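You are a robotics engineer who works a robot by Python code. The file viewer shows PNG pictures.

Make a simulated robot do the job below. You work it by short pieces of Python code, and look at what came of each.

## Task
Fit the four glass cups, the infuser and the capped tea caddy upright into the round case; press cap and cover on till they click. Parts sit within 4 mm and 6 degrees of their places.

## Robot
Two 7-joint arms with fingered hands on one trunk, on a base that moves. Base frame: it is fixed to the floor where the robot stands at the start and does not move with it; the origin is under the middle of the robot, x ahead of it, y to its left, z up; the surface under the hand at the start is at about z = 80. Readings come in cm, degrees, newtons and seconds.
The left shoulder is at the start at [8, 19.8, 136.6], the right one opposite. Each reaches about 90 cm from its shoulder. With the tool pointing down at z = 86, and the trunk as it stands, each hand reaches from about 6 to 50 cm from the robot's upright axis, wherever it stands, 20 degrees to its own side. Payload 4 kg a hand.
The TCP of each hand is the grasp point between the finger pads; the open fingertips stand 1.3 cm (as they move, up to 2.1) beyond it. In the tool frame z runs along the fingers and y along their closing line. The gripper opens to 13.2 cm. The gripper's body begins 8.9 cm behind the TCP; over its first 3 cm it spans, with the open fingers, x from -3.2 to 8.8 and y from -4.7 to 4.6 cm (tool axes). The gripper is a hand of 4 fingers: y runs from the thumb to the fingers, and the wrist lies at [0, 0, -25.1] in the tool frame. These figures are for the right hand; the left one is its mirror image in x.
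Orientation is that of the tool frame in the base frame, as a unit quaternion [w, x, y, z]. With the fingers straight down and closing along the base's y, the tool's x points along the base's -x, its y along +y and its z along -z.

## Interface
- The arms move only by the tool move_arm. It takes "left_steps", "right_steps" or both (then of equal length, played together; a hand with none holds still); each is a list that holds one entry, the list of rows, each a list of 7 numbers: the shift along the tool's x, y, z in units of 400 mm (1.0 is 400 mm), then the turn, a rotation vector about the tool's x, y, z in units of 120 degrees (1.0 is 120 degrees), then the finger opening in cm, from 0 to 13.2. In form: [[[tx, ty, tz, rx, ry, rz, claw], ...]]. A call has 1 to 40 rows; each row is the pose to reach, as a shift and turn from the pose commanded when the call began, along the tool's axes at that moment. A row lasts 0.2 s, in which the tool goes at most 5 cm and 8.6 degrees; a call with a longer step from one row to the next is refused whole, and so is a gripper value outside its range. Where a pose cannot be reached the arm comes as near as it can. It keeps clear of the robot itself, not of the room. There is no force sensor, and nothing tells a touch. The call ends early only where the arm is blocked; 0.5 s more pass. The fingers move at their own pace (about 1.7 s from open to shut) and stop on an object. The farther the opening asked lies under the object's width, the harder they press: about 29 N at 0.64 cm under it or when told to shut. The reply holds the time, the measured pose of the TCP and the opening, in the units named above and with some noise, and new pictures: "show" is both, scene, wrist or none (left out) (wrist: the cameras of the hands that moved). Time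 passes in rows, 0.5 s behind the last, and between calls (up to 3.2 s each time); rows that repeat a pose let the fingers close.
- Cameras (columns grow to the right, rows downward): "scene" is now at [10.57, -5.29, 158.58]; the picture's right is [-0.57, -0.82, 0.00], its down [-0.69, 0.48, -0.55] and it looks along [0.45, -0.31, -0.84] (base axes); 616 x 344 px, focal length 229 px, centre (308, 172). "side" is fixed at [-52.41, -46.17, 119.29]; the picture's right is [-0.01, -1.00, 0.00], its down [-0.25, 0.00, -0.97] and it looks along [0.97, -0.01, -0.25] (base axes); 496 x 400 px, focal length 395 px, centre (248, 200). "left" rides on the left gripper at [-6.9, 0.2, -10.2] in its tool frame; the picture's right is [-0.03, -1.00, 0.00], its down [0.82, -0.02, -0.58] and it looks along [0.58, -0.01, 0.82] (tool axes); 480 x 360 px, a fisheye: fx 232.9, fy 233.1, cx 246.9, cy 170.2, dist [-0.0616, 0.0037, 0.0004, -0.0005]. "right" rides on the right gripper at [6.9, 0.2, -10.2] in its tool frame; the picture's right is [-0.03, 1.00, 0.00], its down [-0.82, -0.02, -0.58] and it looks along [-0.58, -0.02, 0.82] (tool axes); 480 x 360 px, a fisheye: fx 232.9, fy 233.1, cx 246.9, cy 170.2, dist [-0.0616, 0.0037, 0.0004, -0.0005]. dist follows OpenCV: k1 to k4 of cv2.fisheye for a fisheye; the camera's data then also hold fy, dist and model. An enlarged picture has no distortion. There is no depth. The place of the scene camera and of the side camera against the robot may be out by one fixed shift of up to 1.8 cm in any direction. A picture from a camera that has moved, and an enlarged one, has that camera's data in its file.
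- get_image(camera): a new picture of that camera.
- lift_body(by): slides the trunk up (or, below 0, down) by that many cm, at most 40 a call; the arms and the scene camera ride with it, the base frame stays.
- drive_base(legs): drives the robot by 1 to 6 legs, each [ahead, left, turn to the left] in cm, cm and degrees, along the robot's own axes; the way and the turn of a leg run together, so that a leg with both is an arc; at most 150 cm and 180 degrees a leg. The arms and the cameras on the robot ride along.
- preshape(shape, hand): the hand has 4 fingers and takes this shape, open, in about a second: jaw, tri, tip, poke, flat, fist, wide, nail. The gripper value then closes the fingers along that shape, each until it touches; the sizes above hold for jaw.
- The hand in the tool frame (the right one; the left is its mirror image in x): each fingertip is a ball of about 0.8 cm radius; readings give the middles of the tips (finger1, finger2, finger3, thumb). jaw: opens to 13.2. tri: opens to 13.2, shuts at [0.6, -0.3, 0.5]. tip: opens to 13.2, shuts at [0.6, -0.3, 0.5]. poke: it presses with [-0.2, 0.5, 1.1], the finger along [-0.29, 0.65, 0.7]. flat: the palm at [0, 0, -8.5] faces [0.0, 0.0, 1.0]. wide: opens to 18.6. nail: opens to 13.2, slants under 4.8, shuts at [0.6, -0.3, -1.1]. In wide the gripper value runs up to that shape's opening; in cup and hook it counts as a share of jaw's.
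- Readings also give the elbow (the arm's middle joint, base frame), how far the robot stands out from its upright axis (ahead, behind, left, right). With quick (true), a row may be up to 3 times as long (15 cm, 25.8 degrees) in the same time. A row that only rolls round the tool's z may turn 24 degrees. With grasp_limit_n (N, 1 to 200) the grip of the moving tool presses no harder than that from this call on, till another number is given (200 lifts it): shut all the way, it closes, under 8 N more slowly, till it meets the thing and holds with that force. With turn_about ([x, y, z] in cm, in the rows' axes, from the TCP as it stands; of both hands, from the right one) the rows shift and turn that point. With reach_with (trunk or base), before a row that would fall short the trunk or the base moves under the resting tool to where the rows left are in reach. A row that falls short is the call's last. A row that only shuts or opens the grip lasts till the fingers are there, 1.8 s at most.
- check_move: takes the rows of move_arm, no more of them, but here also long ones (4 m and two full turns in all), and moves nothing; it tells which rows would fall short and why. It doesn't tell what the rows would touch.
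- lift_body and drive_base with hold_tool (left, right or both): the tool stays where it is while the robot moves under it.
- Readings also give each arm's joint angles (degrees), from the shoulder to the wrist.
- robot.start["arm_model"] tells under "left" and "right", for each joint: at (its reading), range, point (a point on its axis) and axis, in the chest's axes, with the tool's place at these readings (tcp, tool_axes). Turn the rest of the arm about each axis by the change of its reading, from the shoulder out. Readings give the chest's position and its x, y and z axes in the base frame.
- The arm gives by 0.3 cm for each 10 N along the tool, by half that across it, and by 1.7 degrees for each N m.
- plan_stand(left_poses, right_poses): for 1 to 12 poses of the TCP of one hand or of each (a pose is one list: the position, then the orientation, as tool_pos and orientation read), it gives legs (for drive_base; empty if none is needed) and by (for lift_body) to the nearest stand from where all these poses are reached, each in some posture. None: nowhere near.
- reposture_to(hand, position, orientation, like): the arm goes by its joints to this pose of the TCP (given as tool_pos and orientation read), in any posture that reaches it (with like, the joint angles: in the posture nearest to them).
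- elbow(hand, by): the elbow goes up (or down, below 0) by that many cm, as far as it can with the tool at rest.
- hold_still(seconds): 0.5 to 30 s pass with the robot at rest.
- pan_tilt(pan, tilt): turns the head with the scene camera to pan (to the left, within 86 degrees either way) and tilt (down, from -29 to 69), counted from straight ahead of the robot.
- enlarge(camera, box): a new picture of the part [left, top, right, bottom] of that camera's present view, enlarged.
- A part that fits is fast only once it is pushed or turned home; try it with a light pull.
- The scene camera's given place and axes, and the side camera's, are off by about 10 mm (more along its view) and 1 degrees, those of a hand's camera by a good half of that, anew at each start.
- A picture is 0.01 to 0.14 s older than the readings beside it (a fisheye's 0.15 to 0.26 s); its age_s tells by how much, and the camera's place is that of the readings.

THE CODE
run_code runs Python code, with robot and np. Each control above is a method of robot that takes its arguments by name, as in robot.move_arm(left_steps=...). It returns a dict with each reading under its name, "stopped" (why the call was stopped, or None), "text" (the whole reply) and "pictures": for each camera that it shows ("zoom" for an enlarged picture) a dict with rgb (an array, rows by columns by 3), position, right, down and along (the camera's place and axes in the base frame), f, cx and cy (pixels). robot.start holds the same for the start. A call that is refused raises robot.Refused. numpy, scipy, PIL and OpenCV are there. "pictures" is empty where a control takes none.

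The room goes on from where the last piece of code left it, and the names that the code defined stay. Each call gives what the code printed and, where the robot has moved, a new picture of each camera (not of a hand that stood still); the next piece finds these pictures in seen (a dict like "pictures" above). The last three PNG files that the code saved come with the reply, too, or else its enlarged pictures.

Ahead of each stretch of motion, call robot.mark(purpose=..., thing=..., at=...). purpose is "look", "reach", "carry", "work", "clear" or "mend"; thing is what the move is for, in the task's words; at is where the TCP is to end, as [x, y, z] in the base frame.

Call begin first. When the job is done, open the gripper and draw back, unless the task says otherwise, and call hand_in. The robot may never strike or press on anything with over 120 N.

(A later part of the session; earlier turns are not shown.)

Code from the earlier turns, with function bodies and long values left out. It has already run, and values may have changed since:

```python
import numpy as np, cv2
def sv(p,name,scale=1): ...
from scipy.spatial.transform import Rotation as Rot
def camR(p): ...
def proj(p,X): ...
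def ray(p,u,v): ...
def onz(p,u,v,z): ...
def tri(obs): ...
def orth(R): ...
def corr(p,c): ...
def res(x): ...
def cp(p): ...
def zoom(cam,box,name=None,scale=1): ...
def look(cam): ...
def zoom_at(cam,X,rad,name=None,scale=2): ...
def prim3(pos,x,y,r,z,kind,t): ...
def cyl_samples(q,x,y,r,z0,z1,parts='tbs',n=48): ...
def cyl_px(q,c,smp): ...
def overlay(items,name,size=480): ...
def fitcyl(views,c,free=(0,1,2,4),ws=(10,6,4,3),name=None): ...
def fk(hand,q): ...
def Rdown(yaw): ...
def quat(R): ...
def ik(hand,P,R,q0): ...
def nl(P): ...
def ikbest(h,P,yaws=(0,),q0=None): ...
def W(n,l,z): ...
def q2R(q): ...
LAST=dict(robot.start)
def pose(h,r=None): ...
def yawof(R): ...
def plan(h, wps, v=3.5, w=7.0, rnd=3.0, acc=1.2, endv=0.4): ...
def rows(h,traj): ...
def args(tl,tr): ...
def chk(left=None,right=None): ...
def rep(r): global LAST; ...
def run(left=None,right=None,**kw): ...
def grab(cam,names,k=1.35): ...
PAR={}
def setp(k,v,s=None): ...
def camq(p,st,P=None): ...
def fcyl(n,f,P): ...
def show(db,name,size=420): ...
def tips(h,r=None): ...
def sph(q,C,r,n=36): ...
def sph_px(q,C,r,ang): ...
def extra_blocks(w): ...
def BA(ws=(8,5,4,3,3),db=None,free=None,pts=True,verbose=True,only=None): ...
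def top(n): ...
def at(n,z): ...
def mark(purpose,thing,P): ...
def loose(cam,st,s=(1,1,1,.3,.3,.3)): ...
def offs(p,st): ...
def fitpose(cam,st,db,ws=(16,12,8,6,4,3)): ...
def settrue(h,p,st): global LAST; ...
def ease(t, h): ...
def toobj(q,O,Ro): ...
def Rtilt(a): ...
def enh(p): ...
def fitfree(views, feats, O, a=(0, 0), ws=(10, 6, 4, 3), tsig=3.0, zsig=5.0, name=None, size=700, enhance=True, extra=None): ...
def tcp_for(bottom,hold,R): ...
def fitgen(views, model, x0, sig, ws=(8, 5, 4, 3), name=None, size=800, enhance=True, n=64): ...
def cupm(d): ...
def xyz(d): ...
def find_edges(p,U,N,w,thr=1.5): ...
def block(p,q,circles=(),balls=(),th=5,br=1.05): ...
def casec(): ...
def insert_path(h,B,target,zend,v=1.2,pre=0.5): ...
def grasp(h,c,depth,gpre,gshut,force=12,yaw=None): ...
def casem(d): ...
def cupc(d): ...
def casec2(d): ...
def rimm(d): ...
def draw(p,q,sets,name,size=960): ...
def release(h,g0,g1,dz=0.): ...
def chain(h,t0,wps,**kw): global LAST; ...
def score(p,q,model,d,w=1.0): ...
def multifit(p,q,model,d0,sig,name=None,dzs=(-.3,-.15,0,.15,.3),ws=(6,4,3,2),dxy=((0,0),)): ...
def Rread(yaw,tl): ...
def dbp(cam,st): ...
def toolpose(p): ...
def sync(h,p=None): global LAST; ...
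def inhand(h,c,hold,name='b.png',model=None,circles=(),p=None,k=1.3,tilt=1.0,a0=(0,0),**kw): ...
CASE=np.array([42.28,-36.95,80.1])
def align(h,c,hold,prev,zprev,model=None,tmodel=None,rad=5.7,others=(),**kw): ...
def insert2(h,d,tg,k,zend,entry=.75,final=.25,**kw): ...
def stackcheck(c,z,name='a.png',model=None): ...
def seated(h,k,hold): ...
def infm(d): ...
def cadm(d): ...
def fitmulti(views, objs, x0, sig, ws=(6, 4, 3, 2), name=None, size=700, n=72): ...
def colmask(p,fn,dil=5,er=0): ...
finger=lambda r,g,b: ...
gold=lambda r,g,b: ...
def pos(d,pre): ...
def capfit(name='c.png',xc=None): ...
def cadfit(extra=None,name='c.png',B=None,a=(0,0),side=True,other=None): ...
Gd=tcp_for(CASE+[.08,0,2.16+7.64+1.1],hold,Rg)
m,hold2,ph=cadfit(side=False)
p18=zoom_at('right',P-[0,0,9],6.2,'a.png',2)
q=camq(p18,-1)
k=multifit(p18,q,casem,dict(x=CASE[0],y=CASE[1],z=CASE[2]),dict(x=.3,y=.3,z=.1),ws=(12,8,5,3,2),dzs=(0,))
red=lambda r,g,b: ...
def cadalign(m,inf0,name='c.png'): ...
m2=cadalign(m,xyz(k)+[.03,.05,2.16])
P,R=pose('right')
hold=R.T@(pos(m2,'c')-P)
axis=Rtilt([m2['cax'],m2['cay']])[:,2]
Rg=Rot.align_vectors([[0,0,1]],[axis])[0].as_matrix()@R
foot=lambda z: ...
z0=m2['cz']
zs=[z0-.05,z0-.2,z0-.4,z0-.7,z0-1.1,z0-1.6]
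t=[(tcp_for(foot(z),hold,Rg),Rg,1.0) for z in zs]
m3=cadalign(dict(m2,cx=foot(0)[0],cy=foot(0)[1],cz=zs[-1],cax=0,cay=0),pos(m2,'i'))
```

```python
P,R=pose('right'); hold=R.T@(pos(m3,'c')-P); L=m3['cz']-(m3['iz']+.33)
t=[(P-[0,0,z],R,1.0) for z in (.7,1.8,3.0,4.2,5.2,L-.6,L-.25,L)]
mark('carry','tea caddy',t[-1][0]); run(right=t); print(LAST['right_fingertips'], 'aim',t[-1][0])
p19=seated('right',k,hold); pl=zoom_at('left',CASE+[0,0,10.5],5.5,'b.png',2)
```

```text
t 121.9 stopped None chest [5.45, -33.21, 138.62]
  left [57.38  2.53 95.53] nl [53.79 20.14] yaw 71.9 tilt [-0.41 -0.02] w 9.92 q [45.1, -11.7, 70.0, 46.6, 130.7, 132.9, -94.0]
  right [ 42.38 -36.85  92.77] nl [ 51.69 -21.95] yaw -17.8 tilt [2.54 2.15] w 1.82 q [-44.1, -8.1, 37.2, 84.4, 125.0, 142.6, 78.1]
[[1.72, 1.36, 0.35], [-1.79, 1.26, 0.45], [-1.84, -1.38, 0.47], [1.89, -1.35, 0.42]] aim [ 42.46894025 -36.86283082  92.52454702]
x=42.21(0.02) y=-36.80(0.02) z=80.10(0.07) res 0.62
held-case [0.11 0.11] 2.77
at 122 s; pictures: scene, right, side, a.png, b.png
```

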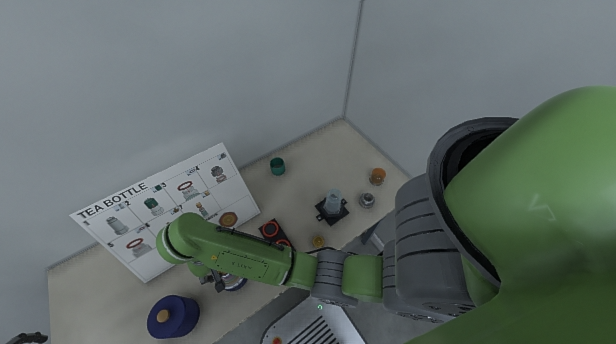

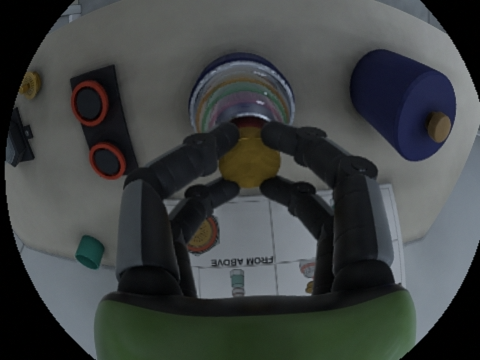

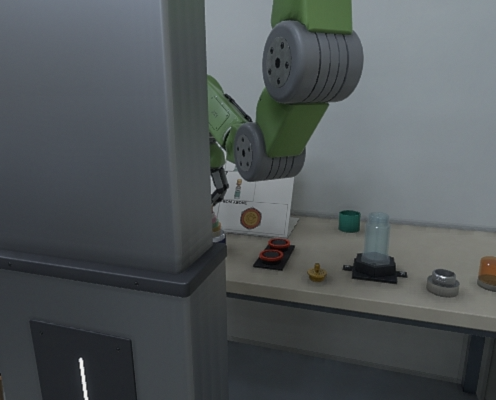

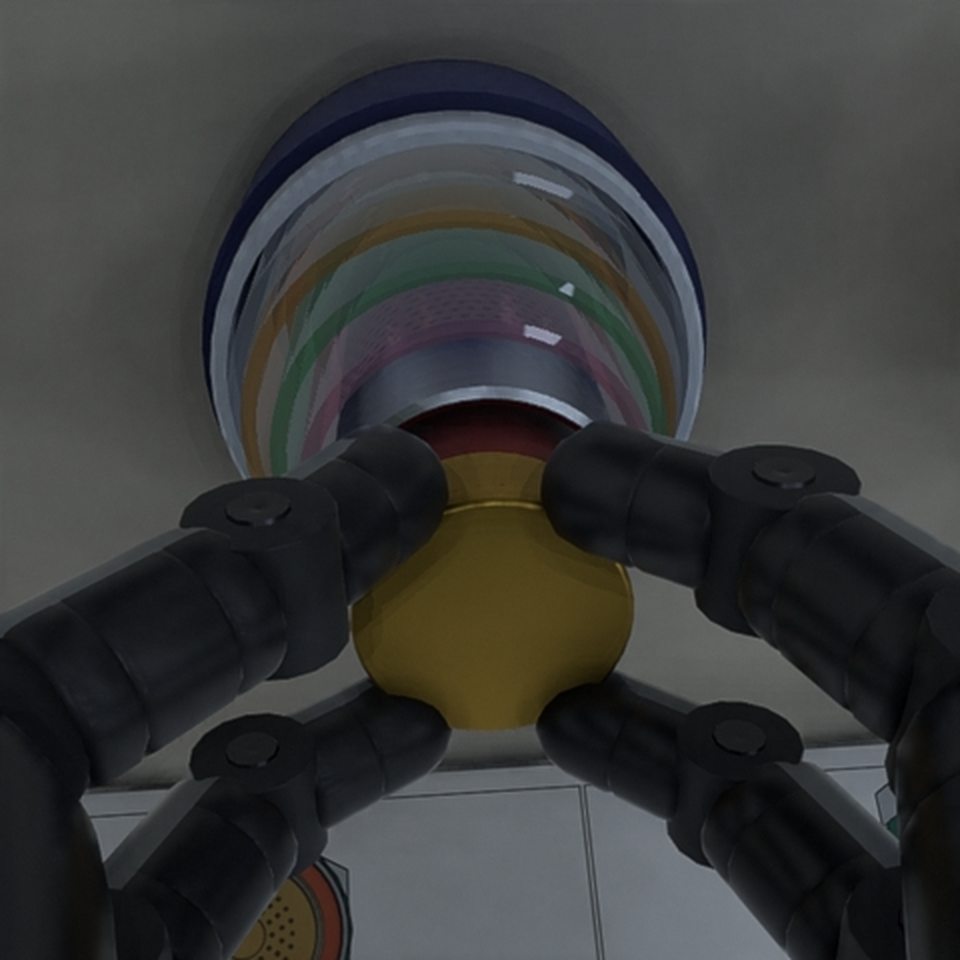

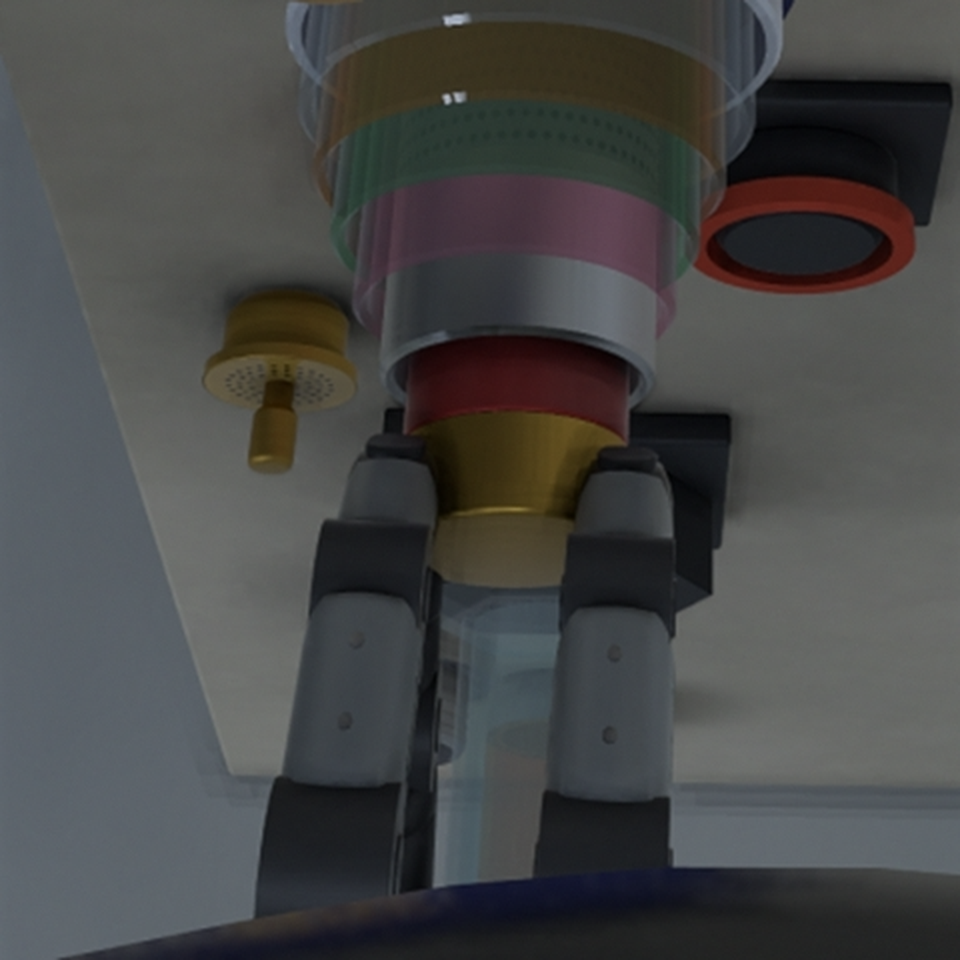

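```python
P,R=pose('right'); G=at('cover',92.3)
t=chain('right',[(P+[0,0,.1],R,2.3),(P+[0,0,.1],R,3.8)],[(P+[0,0,4.5],-18,4.5),(W(50.5,-12,97.5),-18,10),(G+[0,0,4.5],-18,12),(G,-18,12)],rnd=2.5,v=3)
t=ease(t,'right')
for p,_,g in t: print(nl(p).round(1),p[2].round(1),round(g,1),end='; ')
if chk(right=t):
    mark('clear','tea caddy',G); run(right=t)
    P,R=sync('right'); pcv=zoom_at('right',at('cover',86),6.5,'a.png',2); pst=zoom_at('right',CASE+[0,0,6],7.5,'b.png',2); psc=zoom_at('scene',CASE+[0,0,5],8,'c.png',2)
```

```text
[ 51.6 -21.9] 92.9 2.3; [ 51.6 -21.9] 92.9 3.8; [ 51.6 -21.9] 94.1 4.0; [ 51.6 -21.6] 96.1 4.4; [ 51.4 -19.7] 97.3 5.7; [ 51.  -16.8] 97.4 7.3; [ 50.7 -13.8] 97.4 9.0; [ 50.4 -10.8] 97.4 10.3; [50.  -7.9] 97.1 11.1; [49.8 -5.7] 96.6 11.7; [49.7 -4.7] 95.5 12.0; [49.7 -4.4] 94.1 12.0; [49.7 -4.4] 92.9 12.0; [49.7 -4.4] 92.4 12.0; [49.7 -4.4] 92.3 12.0; [49.7 -4.4] 92.3 12.0; 0 16 rows: every row is in reach
t 126.0 stopped None chest [5.53, -33.12, 138.6]
  left [57.41  2.52 95.54] nl [53.82 20.14] yaw 71.9 tilt [-0.41 -0.02] w 9.92 q [45.0, -12.0, 70.3, 46.7, 130.6, 133.1, -94.0]
  right [ 45.89 -19.69  91.88] nl [49.73 -4.55] yaw -17.7 tilt [-0.39 -0.29] w 12.12 q [-60.0, 25.6, 20.7, 55.5, 134.4, 127.8, 103.9]
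at 126 s; pictures: scene, right, side, a.png, b.png, c.png
```

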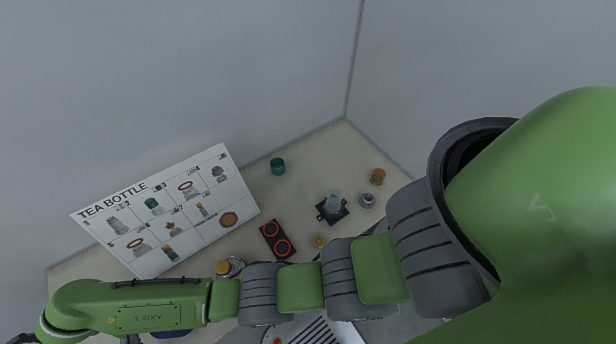

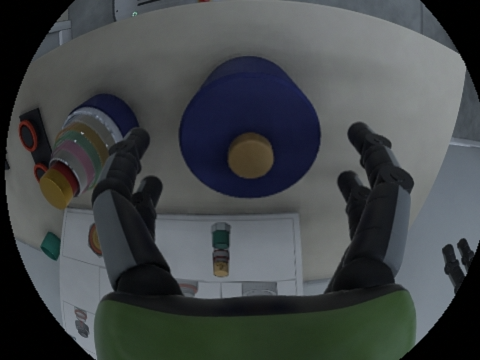

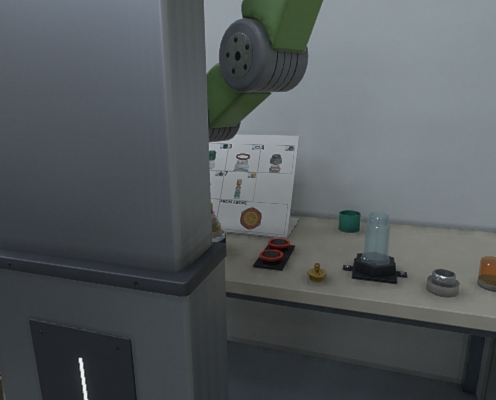

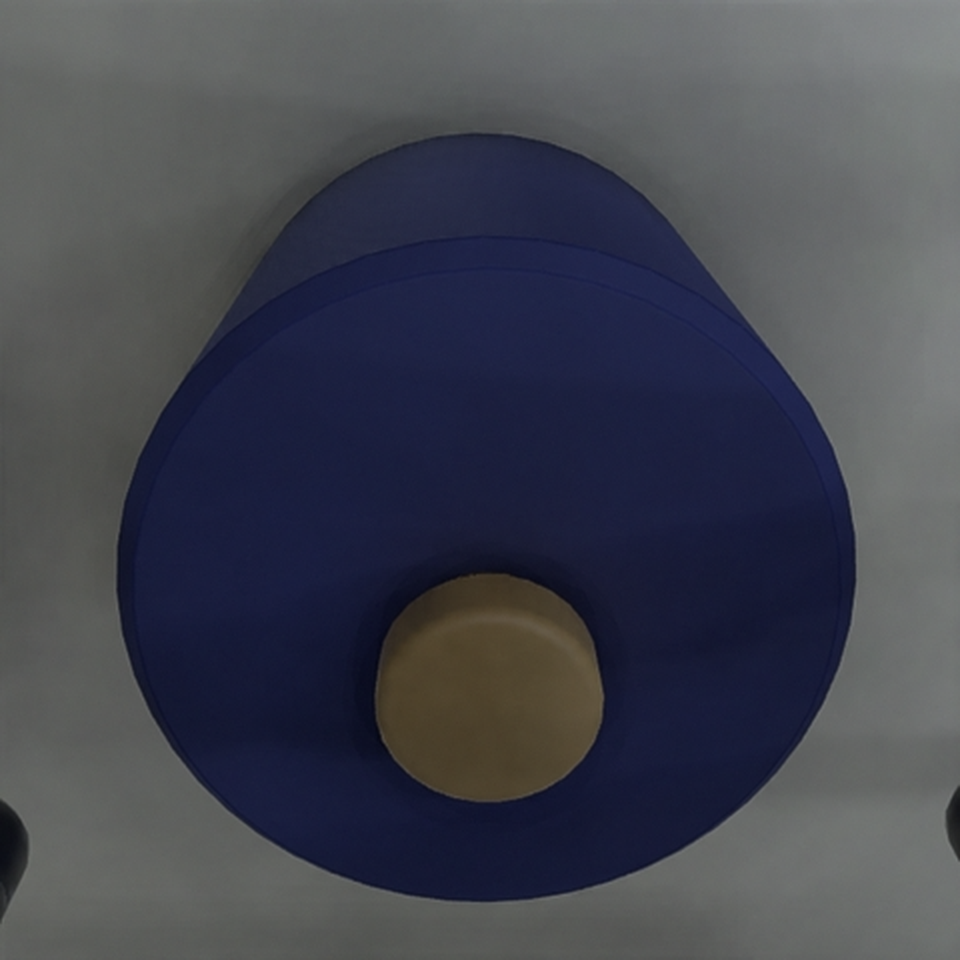

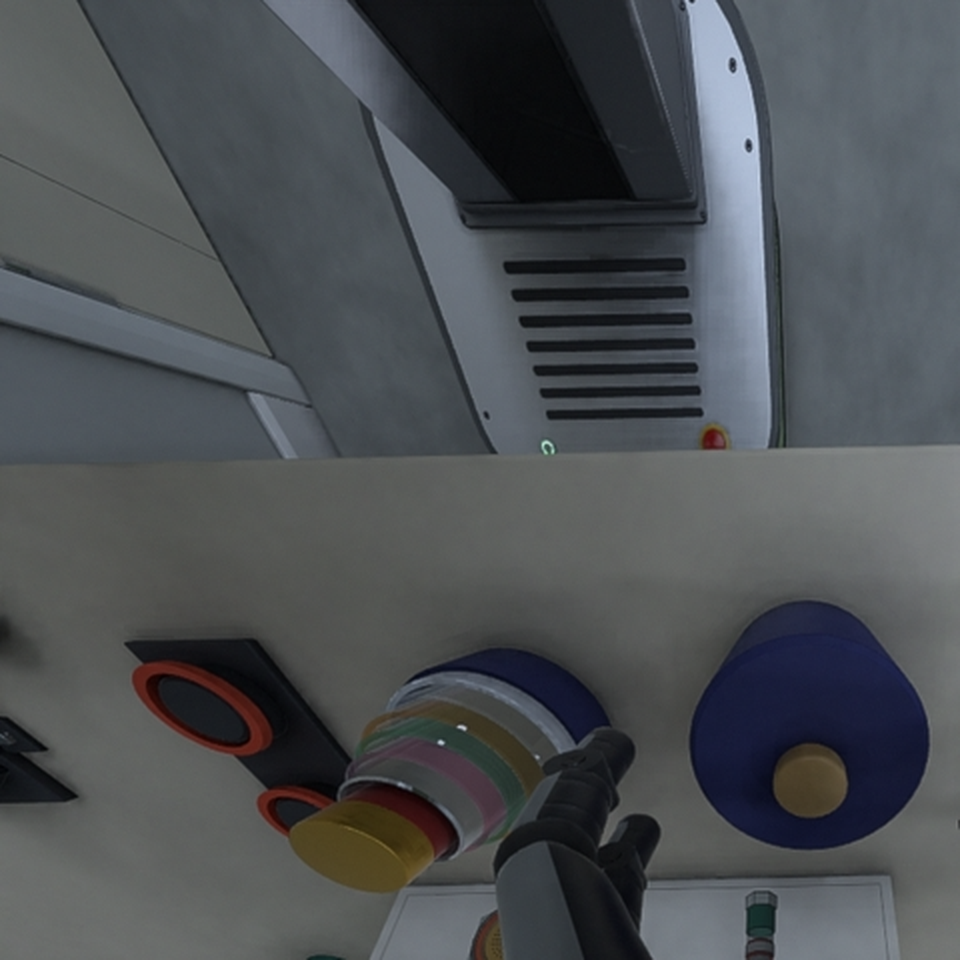

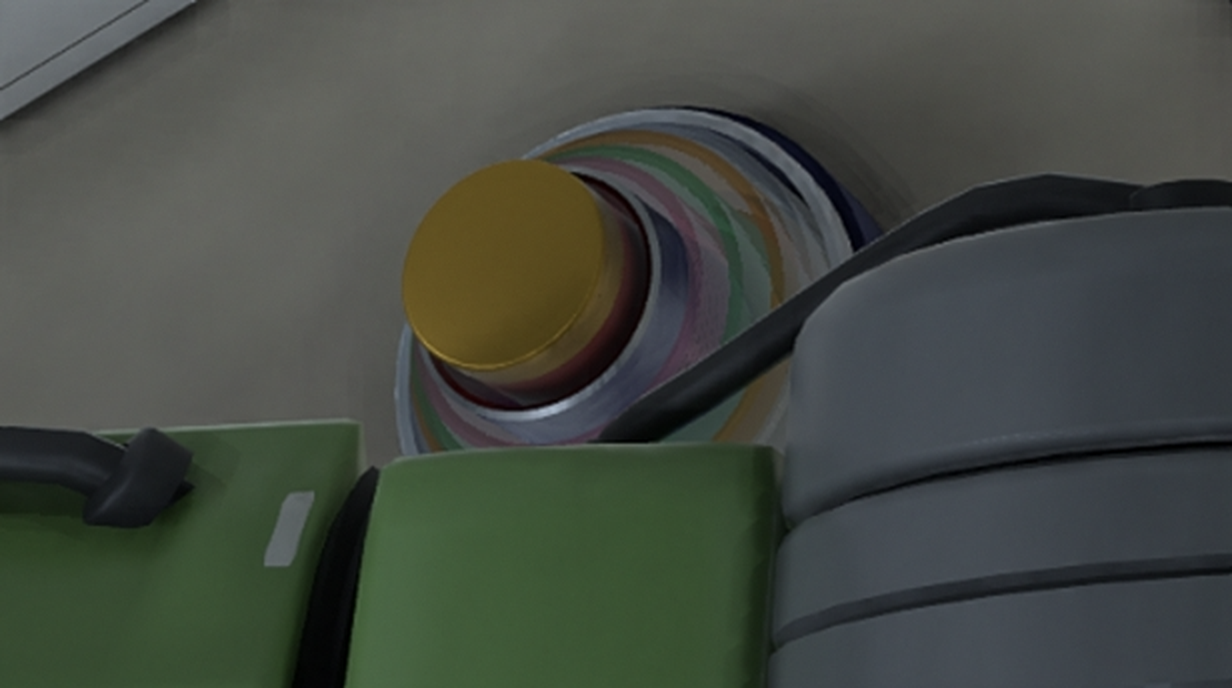

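```python
def covm(d): return [(d['r'],0,d['h'],'tsb'),(d['kr'],d['k0'],d['kh'],'fb')]
cv=multifit(pcv,camq(pcv,-1),covm,dict(x=45.87,y=-19.55,z=80.1,r=4.98,h=9.1,kr=1.38,k0=10.2,kh=11.15),dict(x=.3,y=.3,z=.1,r=.015,h=.15,kr=.05,k0=.3,kh=.15),ws=(12,8,5,3,2),dzs=(0,),name='a.png')
print(pose('right')[0])
G=np.array([cv['x'],cv['y'],cv['z']+cv['h']-1.4+.5])
t=plan('right',[(G,-18,10.9)],v=1.5); t+=[(G,t[-1][1],8.2)]
mark('reach','cover',G); run(right=t,grasp_limit_n=18); print(LAST['right_fingertips'])
d,hold,pch=inhand('right',cv,[0,0,cv['h']-.9],model=covm,dzs=(-.15,0,.15),dxy=((0,0),(.12,0),(-.12,0),(0,.12),(0,-.12)),name='c.png',k=1.15)
pl=zoom_at('left',at('cover',87),9,'b.png',2)
```

```text
[(np.float64(0.94), np.float64(80.11))]
x=45.86(0.02) y=-19.44(0.01) z=80.11(0.07) r=4.98(0.01) h=9.09(0.07) kr=1.39(0.02) k0=10.26(0.10) kh=11.17(0.08) res 0.05
[ 45.90086932 -19.51027086  91.88911055]
t 128.2 stopped None chest [5.55, -33.11, 138.6]
  left [57.43  2.53 95.52] nl [53.84 20.15] yaw 71.9 tilt [-0.41 -0.02] w 9.92 q [45.0, -12.0, 70.3, 46.7, 130.6, 133.1, -94.0]
  right [ 45.93 -19.52  88.47] nl [49.71 -4.37] yaw -18.3 tilt [0.26 0.19] w 8.83 q [-60.1, 26.6, 15.5, 54.6, 139.7, 118.7, 109.9]
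[[1.79, 5.09, 0.57], [-1.8, 5.07, 0.59], [-1.85, -5.14, 0.55], [1.91, -5.18, 0.65]]
[(np.float64(0.77), np.float64(80.15)), (np.float64(0.77), np.float64(80.15)), (np.float64(0.77), np.float64(80.15)), (np.float64(0.77), np.float64(80.15)), (np.float64(0.76), np.float64(80.15)), (np.float64(0.76), np.float64(80.16))]
x=45.91(0.02) y=-19.60(0.03) z=80.15(0.03) ax=0.02(0.18) ay=0.03(0.21) res 0.23
hold [ 0.1  -0.03  8.13] tilt nl [0.01 0.03] depth 1.46
at 128 s; pictures: scene, right, side, a.png, c.png, b.png
```

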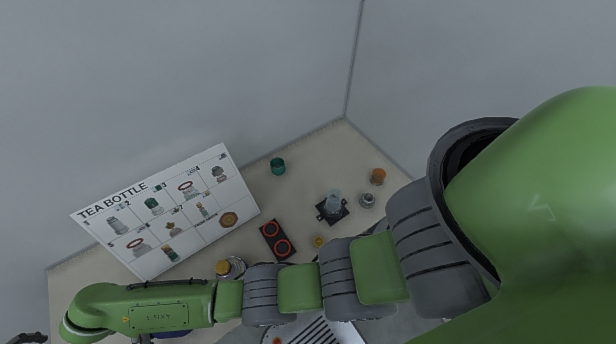

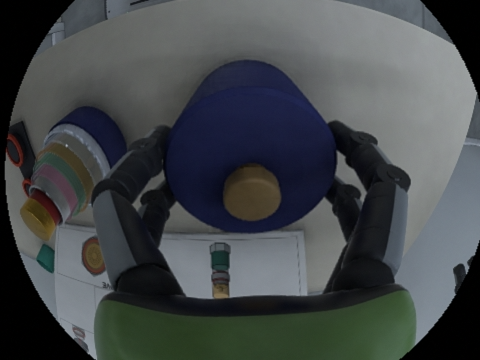

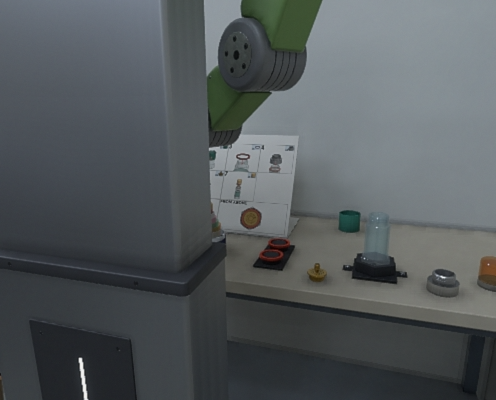

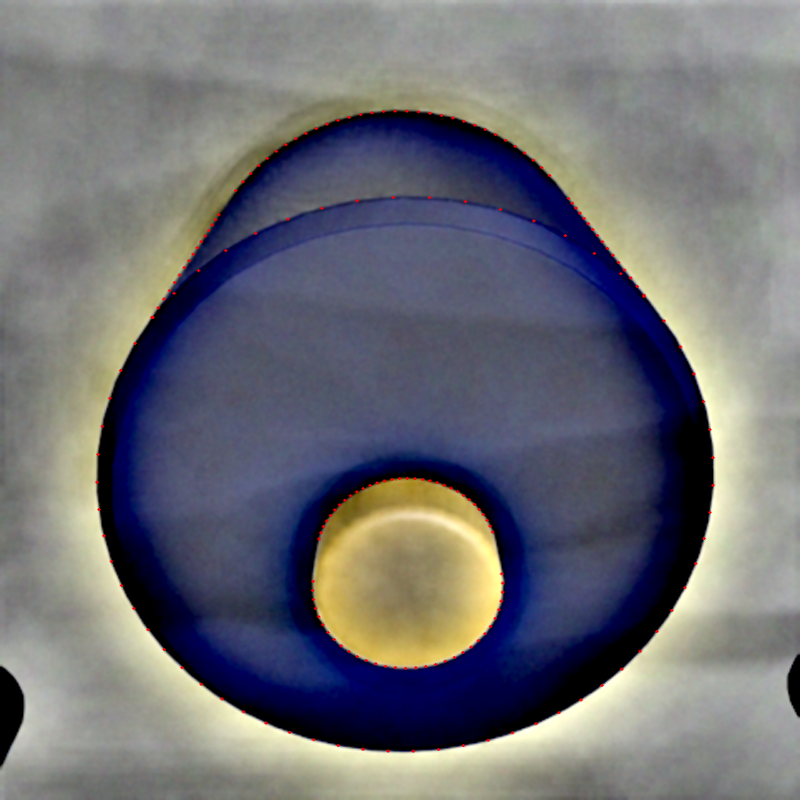

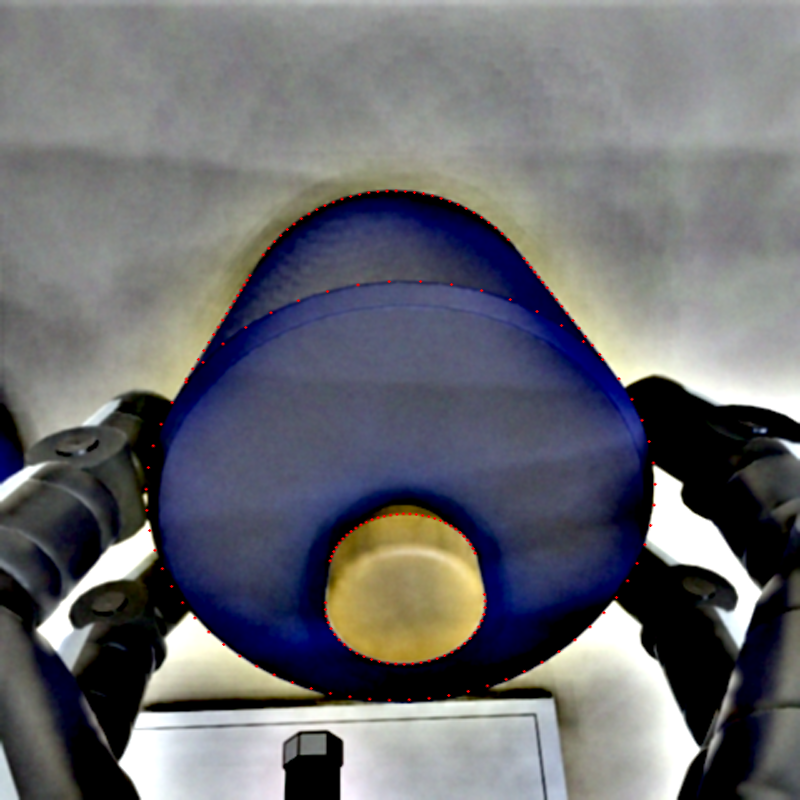

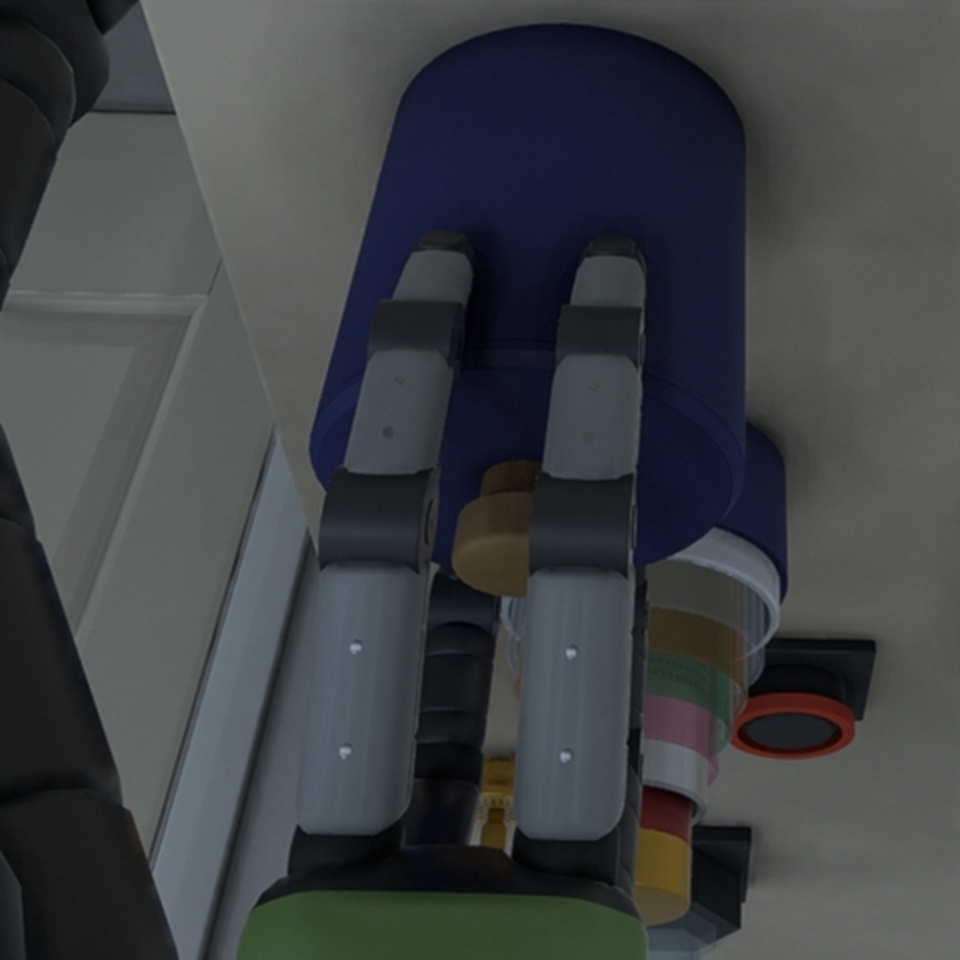

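```python
P,R=pose('right'); Rg=R; CASE=np.array([42.33,-36.88,80.1])
Gv=tcp_for(CASE+[0,0,6.8],hold,Rg)
t=ease(plan('right',[(np.r_[P[:2],102.6],Rg,None),(np.r_[Gv[:2],102.6],Rg,None),(Gv,Rg,None)],rnd=2.5,v=3),'right')
for p,_,g in t: print((nl(p)-nl(CASE)).round(1),(p[2]-hold[2]).round(1),end='; ')
if chk(right=t):
    mark('carry','cover',Gv-[0,0,2.9]); run(right=t); print(LAST['right_fingertips'])
    P,R=sync('right'); ph=zoom_at('right',P-[0,0,6]+W(-2,0,0),6.2,'a.png',2); pl=zoom_at('left',CASE+[0,0,7],8,'b.png',2); ps_=zoom_at('side',CASE+W(0,-4,6),6,'c.png',2)
```

```text
[-1.9 17.5] 81.3; [-1.9 17.5] 83.7; [-1.9 17.5] 86.7; [-1.9 17.5] 89.7; [-1.9 17.5] 92.6; [-1.7 16.2] 94.2; [-1.4 13.5] 94.5; [-1.1 10.5] 94.5; [-0.8  7.5] 94.5; [-0.4  4.6] 94.5; [-0.1  1.7] 94.4; [0.  0.3] 93.2; [ 0.1 -0. ] 91.2; [ 0.1 -0. ] 89.4; [ 0.1 -0. ] 88.1; [ 0.1 -0. ] 87.3; [ 0.1 -0. ] 87.0; [ 0.1 -0. ] 86.9; [ 0.1 -0. ] 86.9; 0 19 rows: every row is in reach
t 132.5 stopped None chest [5.53, -33.25, 138.55]
  left [57.42  2.53 95.52] nl [53.83 20.15] yaw 71.9 tilt [-0.48  0.08] w 9.92 q [45.1, -11.8, 70.1, 46.6, 130.7, 133.0, -94.0]
  right [ 42.33 -36.74  95.16] nl [ 51.61 -21.86] yaw -18.3 tilt [0.26 0.19] w 8.75 q [-44.8, -10.4, 48.6, 76.0, 117.6, 150.7, 72.4]
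[[1.79, 5.09, 0.57], [-1.8, 5.07, 0.59], [-1.85, -5.14, 0.55], [1.91, -5.18, 0.65]]
at 132 s; pictures: scene, right, side, a.png, b.png, c.png
```

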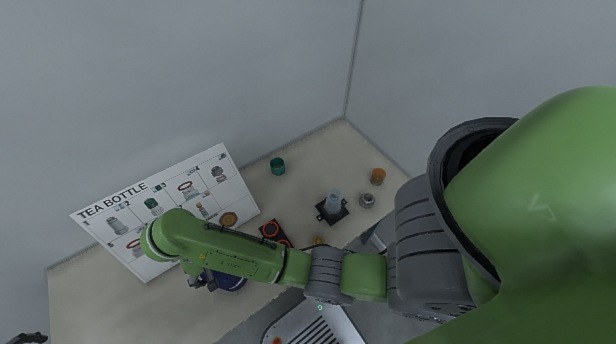

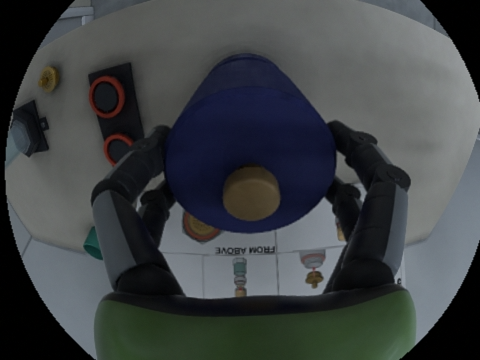

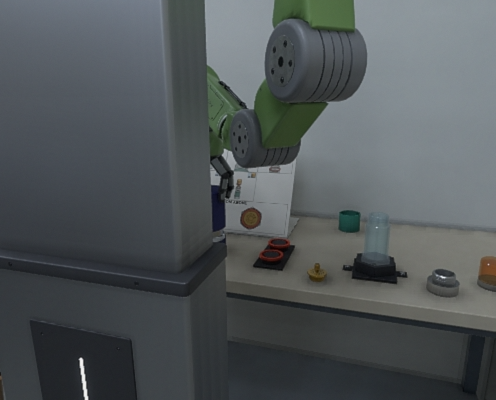

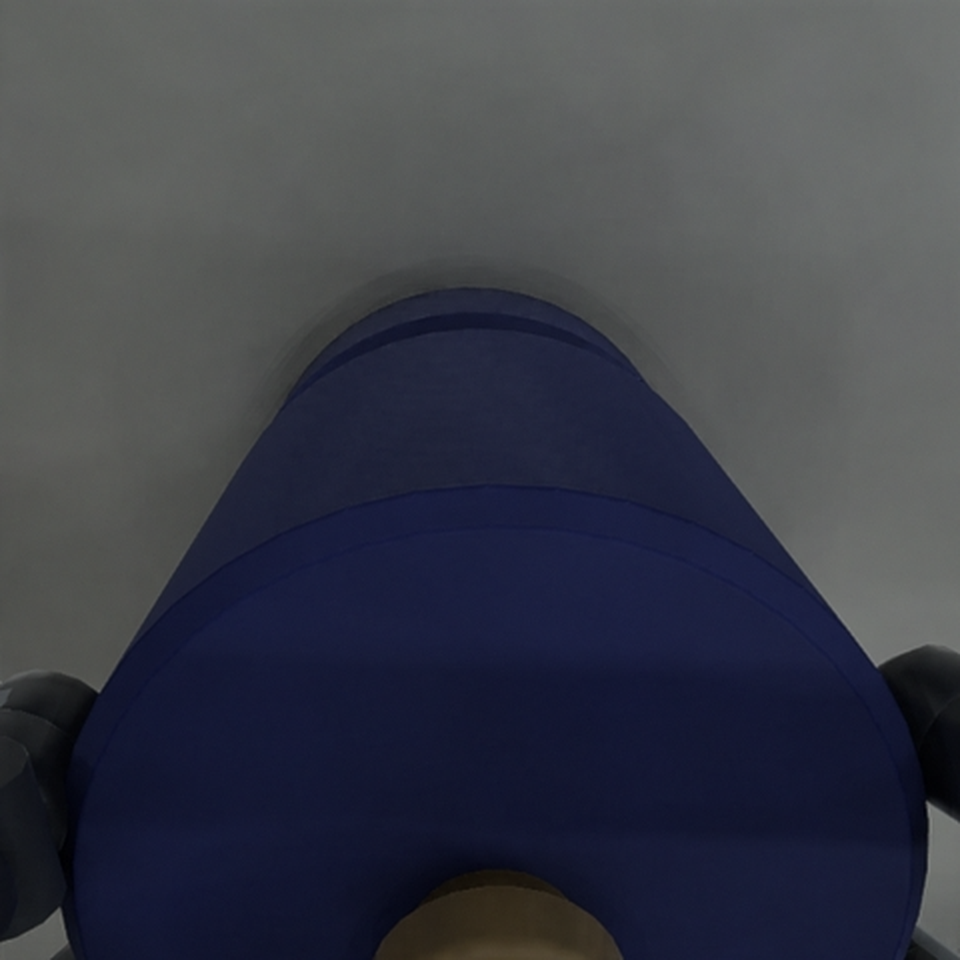

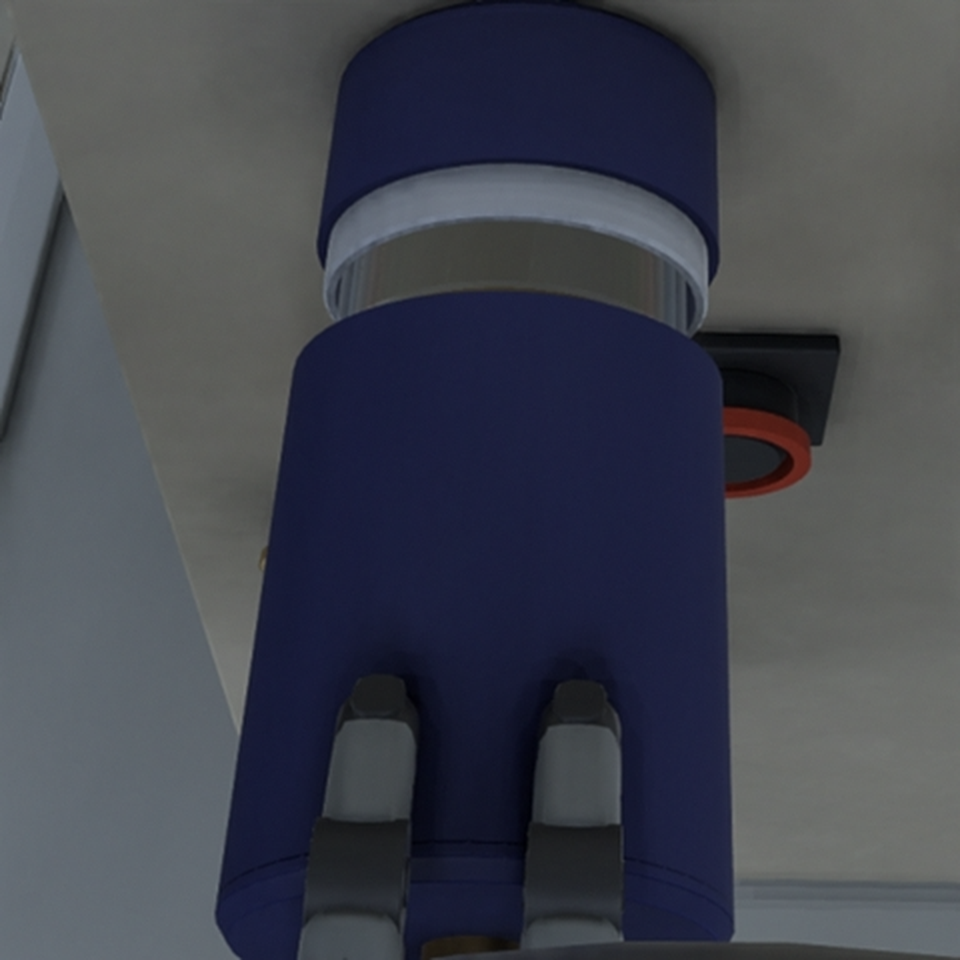

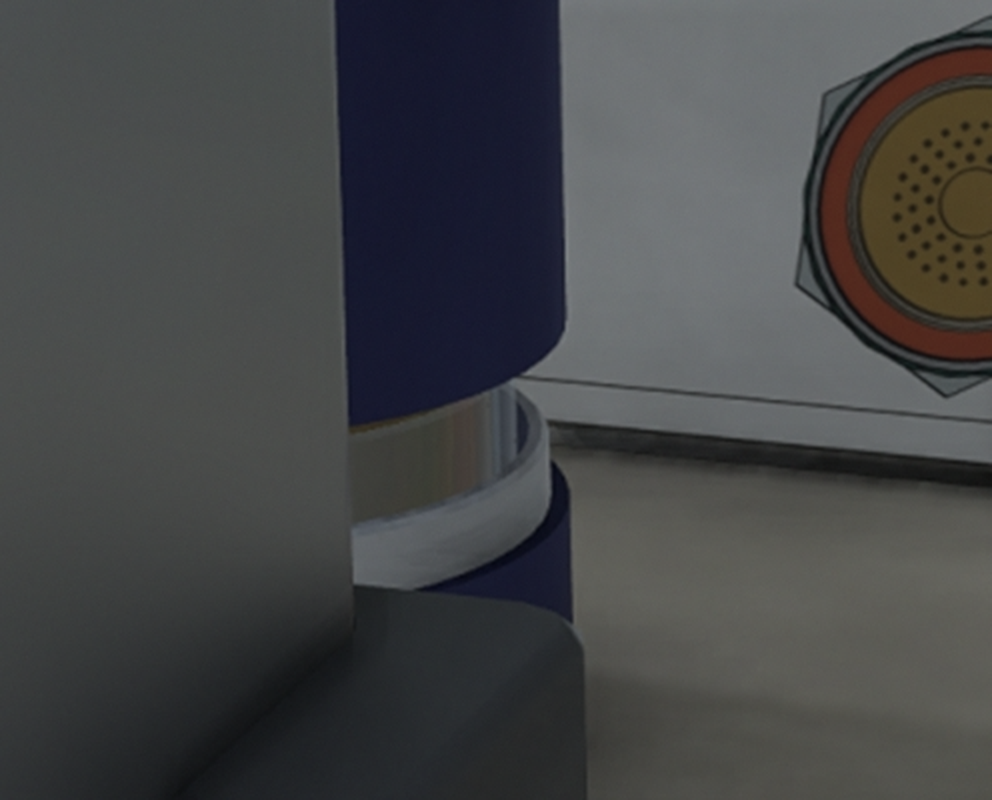

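```python
def hullmask(p,q,O,a,r,z0,z1):
    o=toobj(q,O,Rtilt(a)); t_=np.linspace(0,2*np.pi,80)
    U=np.vstack([proj(o,np.c_[r*np.cos(t_),r*np.sin(t_),z+0*t_]) for z in (z0,z1)]); mk=np.zeros(p['rgb'].shape[:2],np.uint8); cv2.fillConvexPoly(mk,cv2.convexHull(U.astype(np.int32)),1); return mk
def covalign(K,name='c.png',lip=True):
    P,R=sync('right'); B=P+R@hold
    ph=zoom_at('right',P-[0,0,4]+W(-1,0,0),7.2); pl=zoom_at('left',CASE+[0,0,6.5],8.5); ps_=zoom_at('side',CASE+W(0,-4,7),6.5)
    views=[(ph,camq(ph,-1),None),(pl,camq(pl,-1),'s'),(ps_,camq(ps_,0),'t')]
    block(ph,views[0][1],(),tips('right'),br=1.3); fm={0:ph['block']}
    col=np.zeros(ps_['rgb'].shape[:2],np.uint8); e=proj(views[2][1],[CASE+W(0,-2.2,8),CASE+W(0,-4.9,2.6)]); col[:,:int(e[0,0])]=1; col[int(e[1,1]):]=1; fm[2]=col
    bm={vi:hullmask(p,q,B,(0,0),5.03,0,9.2) for vi,(p,q,_) in enumerate(views)}; bm[2]|=col
    Fc={0:covm(cv),1:[(4.98,0,9.0,'sb')],2:[(4.98,0,9.0,'sb')]}
    cr,rl,hh,ht=PAR['case.r'],PAR['case.rl'],PAR['case.h'],PAR['case.ht']
    Fk={0:[(cr,0,hh,'b')],1:[(cr,0,hh,'sb')],2:[(cr,2,hh,'s')]}
    if lip:
        for vi in (1,2): Fk[vi]+=[(rl,hh,hh+.8,'s'),(rl,0,hh,'n')]
    x0=dict(cx=B[0],cy=B[1],cz=B[2],cax=0,cay=0,kx=K[0],ky=K[1],kz=K[2],sx=0,sy=0,sz=0,tx=0,ty=0,tz=0)
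    m=fitmulti(views,[('c',Fc,fm),('k',Fk,bm)],x0,dict(cx=.3,cy=.3,cz=.2,cax=1,cay=1,kx=.2,ky=.2,kz=.1,sx=.15,sy=.15,sz=.15,tx=.15,ty=.15,tz=.15),ws=(10,8,6,4,3,2),name=name,size=640)
    print('cover-case',nl(pos(m,'c')-pos(m,'k')).round(3),'foot height',round(m['cz']-m['kz'],2),'tilt',nl(np.array([m['cax'],m['cay']])).round(2),'hold',(R.T@(pos(m,'c')-P)).round(2))
    return m
m=covalign(CASE)
```

```text
cx=42.24(0.02) cy=-36.92(0.03) cz=87.05(0.03) cax=0.02(0.16) cay=0.03(0.18) kx=42.29(0.02) ky=-36.99(0.03) kz=80.19(0.04) sx=0.14(0.04) sy=0.03(0.10) sz=-0.20(0.06) tx=-0.04(0.14) ty=0.09(0.03) tz=-0.12(0.06) res 0.29
cover-case [-0.068  0.045] foot height 6.86 tilt [0.01 0.03] hold [ 0.09 -0.04  8.16]
at 132 s; pictures: c.png
```

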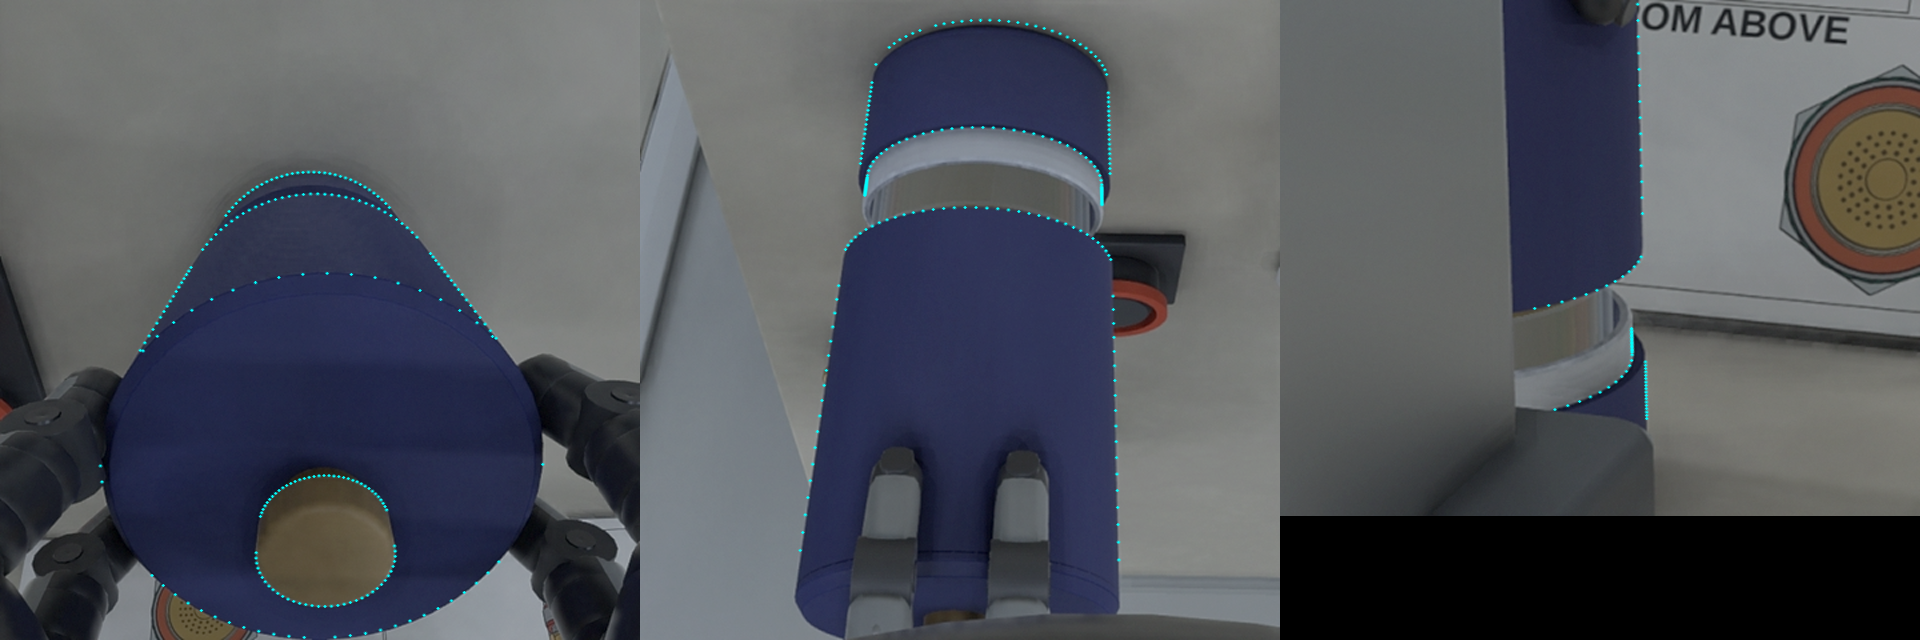

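```python
P,R=pose('right'); hold=R.T@(pos(m,'c')-P); dlt=pos(m,'k')-pos(m,'c'); dlt[2]=0
t=[(P+dlt-[0,0,z],R,8.2) for z in (.5,1.1,1.55,1.85,2.15,2.45,2.7,2.9)]
mark('work','cover',t[-1][0]); run(right=t); print(LAST['right_fingertips'],t[-1][0])
m=covalign(pos(m,'k'),lip=False); pl=zoom_at('left',CASE+W(0,3,4),5.5,'b.png',2)
```

```text
t 134.6 stopped None chest [5.44, -33.15, 138.7]
  left [57.39  2.52 95.53] nl [53.8  20.13] yaw 71.9 tilt [-0.41 -0.02] w 9.92 q [45.1, -11.7, 70.1, 46.6, 130.7, 133.0, -94.0]
  right [ 42.4  -36.75  92.45] nl [ 51.68 -21.85] yaw -18.3 tilt [0.26 0.19] w 8.74 q [-44.6, -8.1, 41.3, 78.1, 123.1, 143.8, 77.8]
[[1.79, 5.09, 0.57], [-1.8, 5.07, 0.59], [-1.85, -5.14, 0.55], [1.91, -5.18, 0.65]] [ 42.3478874  -36.99317526  92.30991704]
cx=42.47(0.03) cy=-36.94(0.03) cz=84.22(0.03) cax=0.11(0.19) cay=-0.04(0.19) kx=42.42(0.02) ky=-36.93(0.03) kz=80.25(0.05) sx=0.01(0.05) sy=-0.05(0.10) sz=-0.09(0.06) tx=-0.04(0.14) ty=0.04(0.03) tz=-0.09(0.07) res 0.26
cover-case [0.051 0.008] foot height 3.97 tilt [ 0.12 -0.01] hold [ 0.09 -0.05  8.13]
at 135 s; pictures: scene, right, side, c.png, b.png
```

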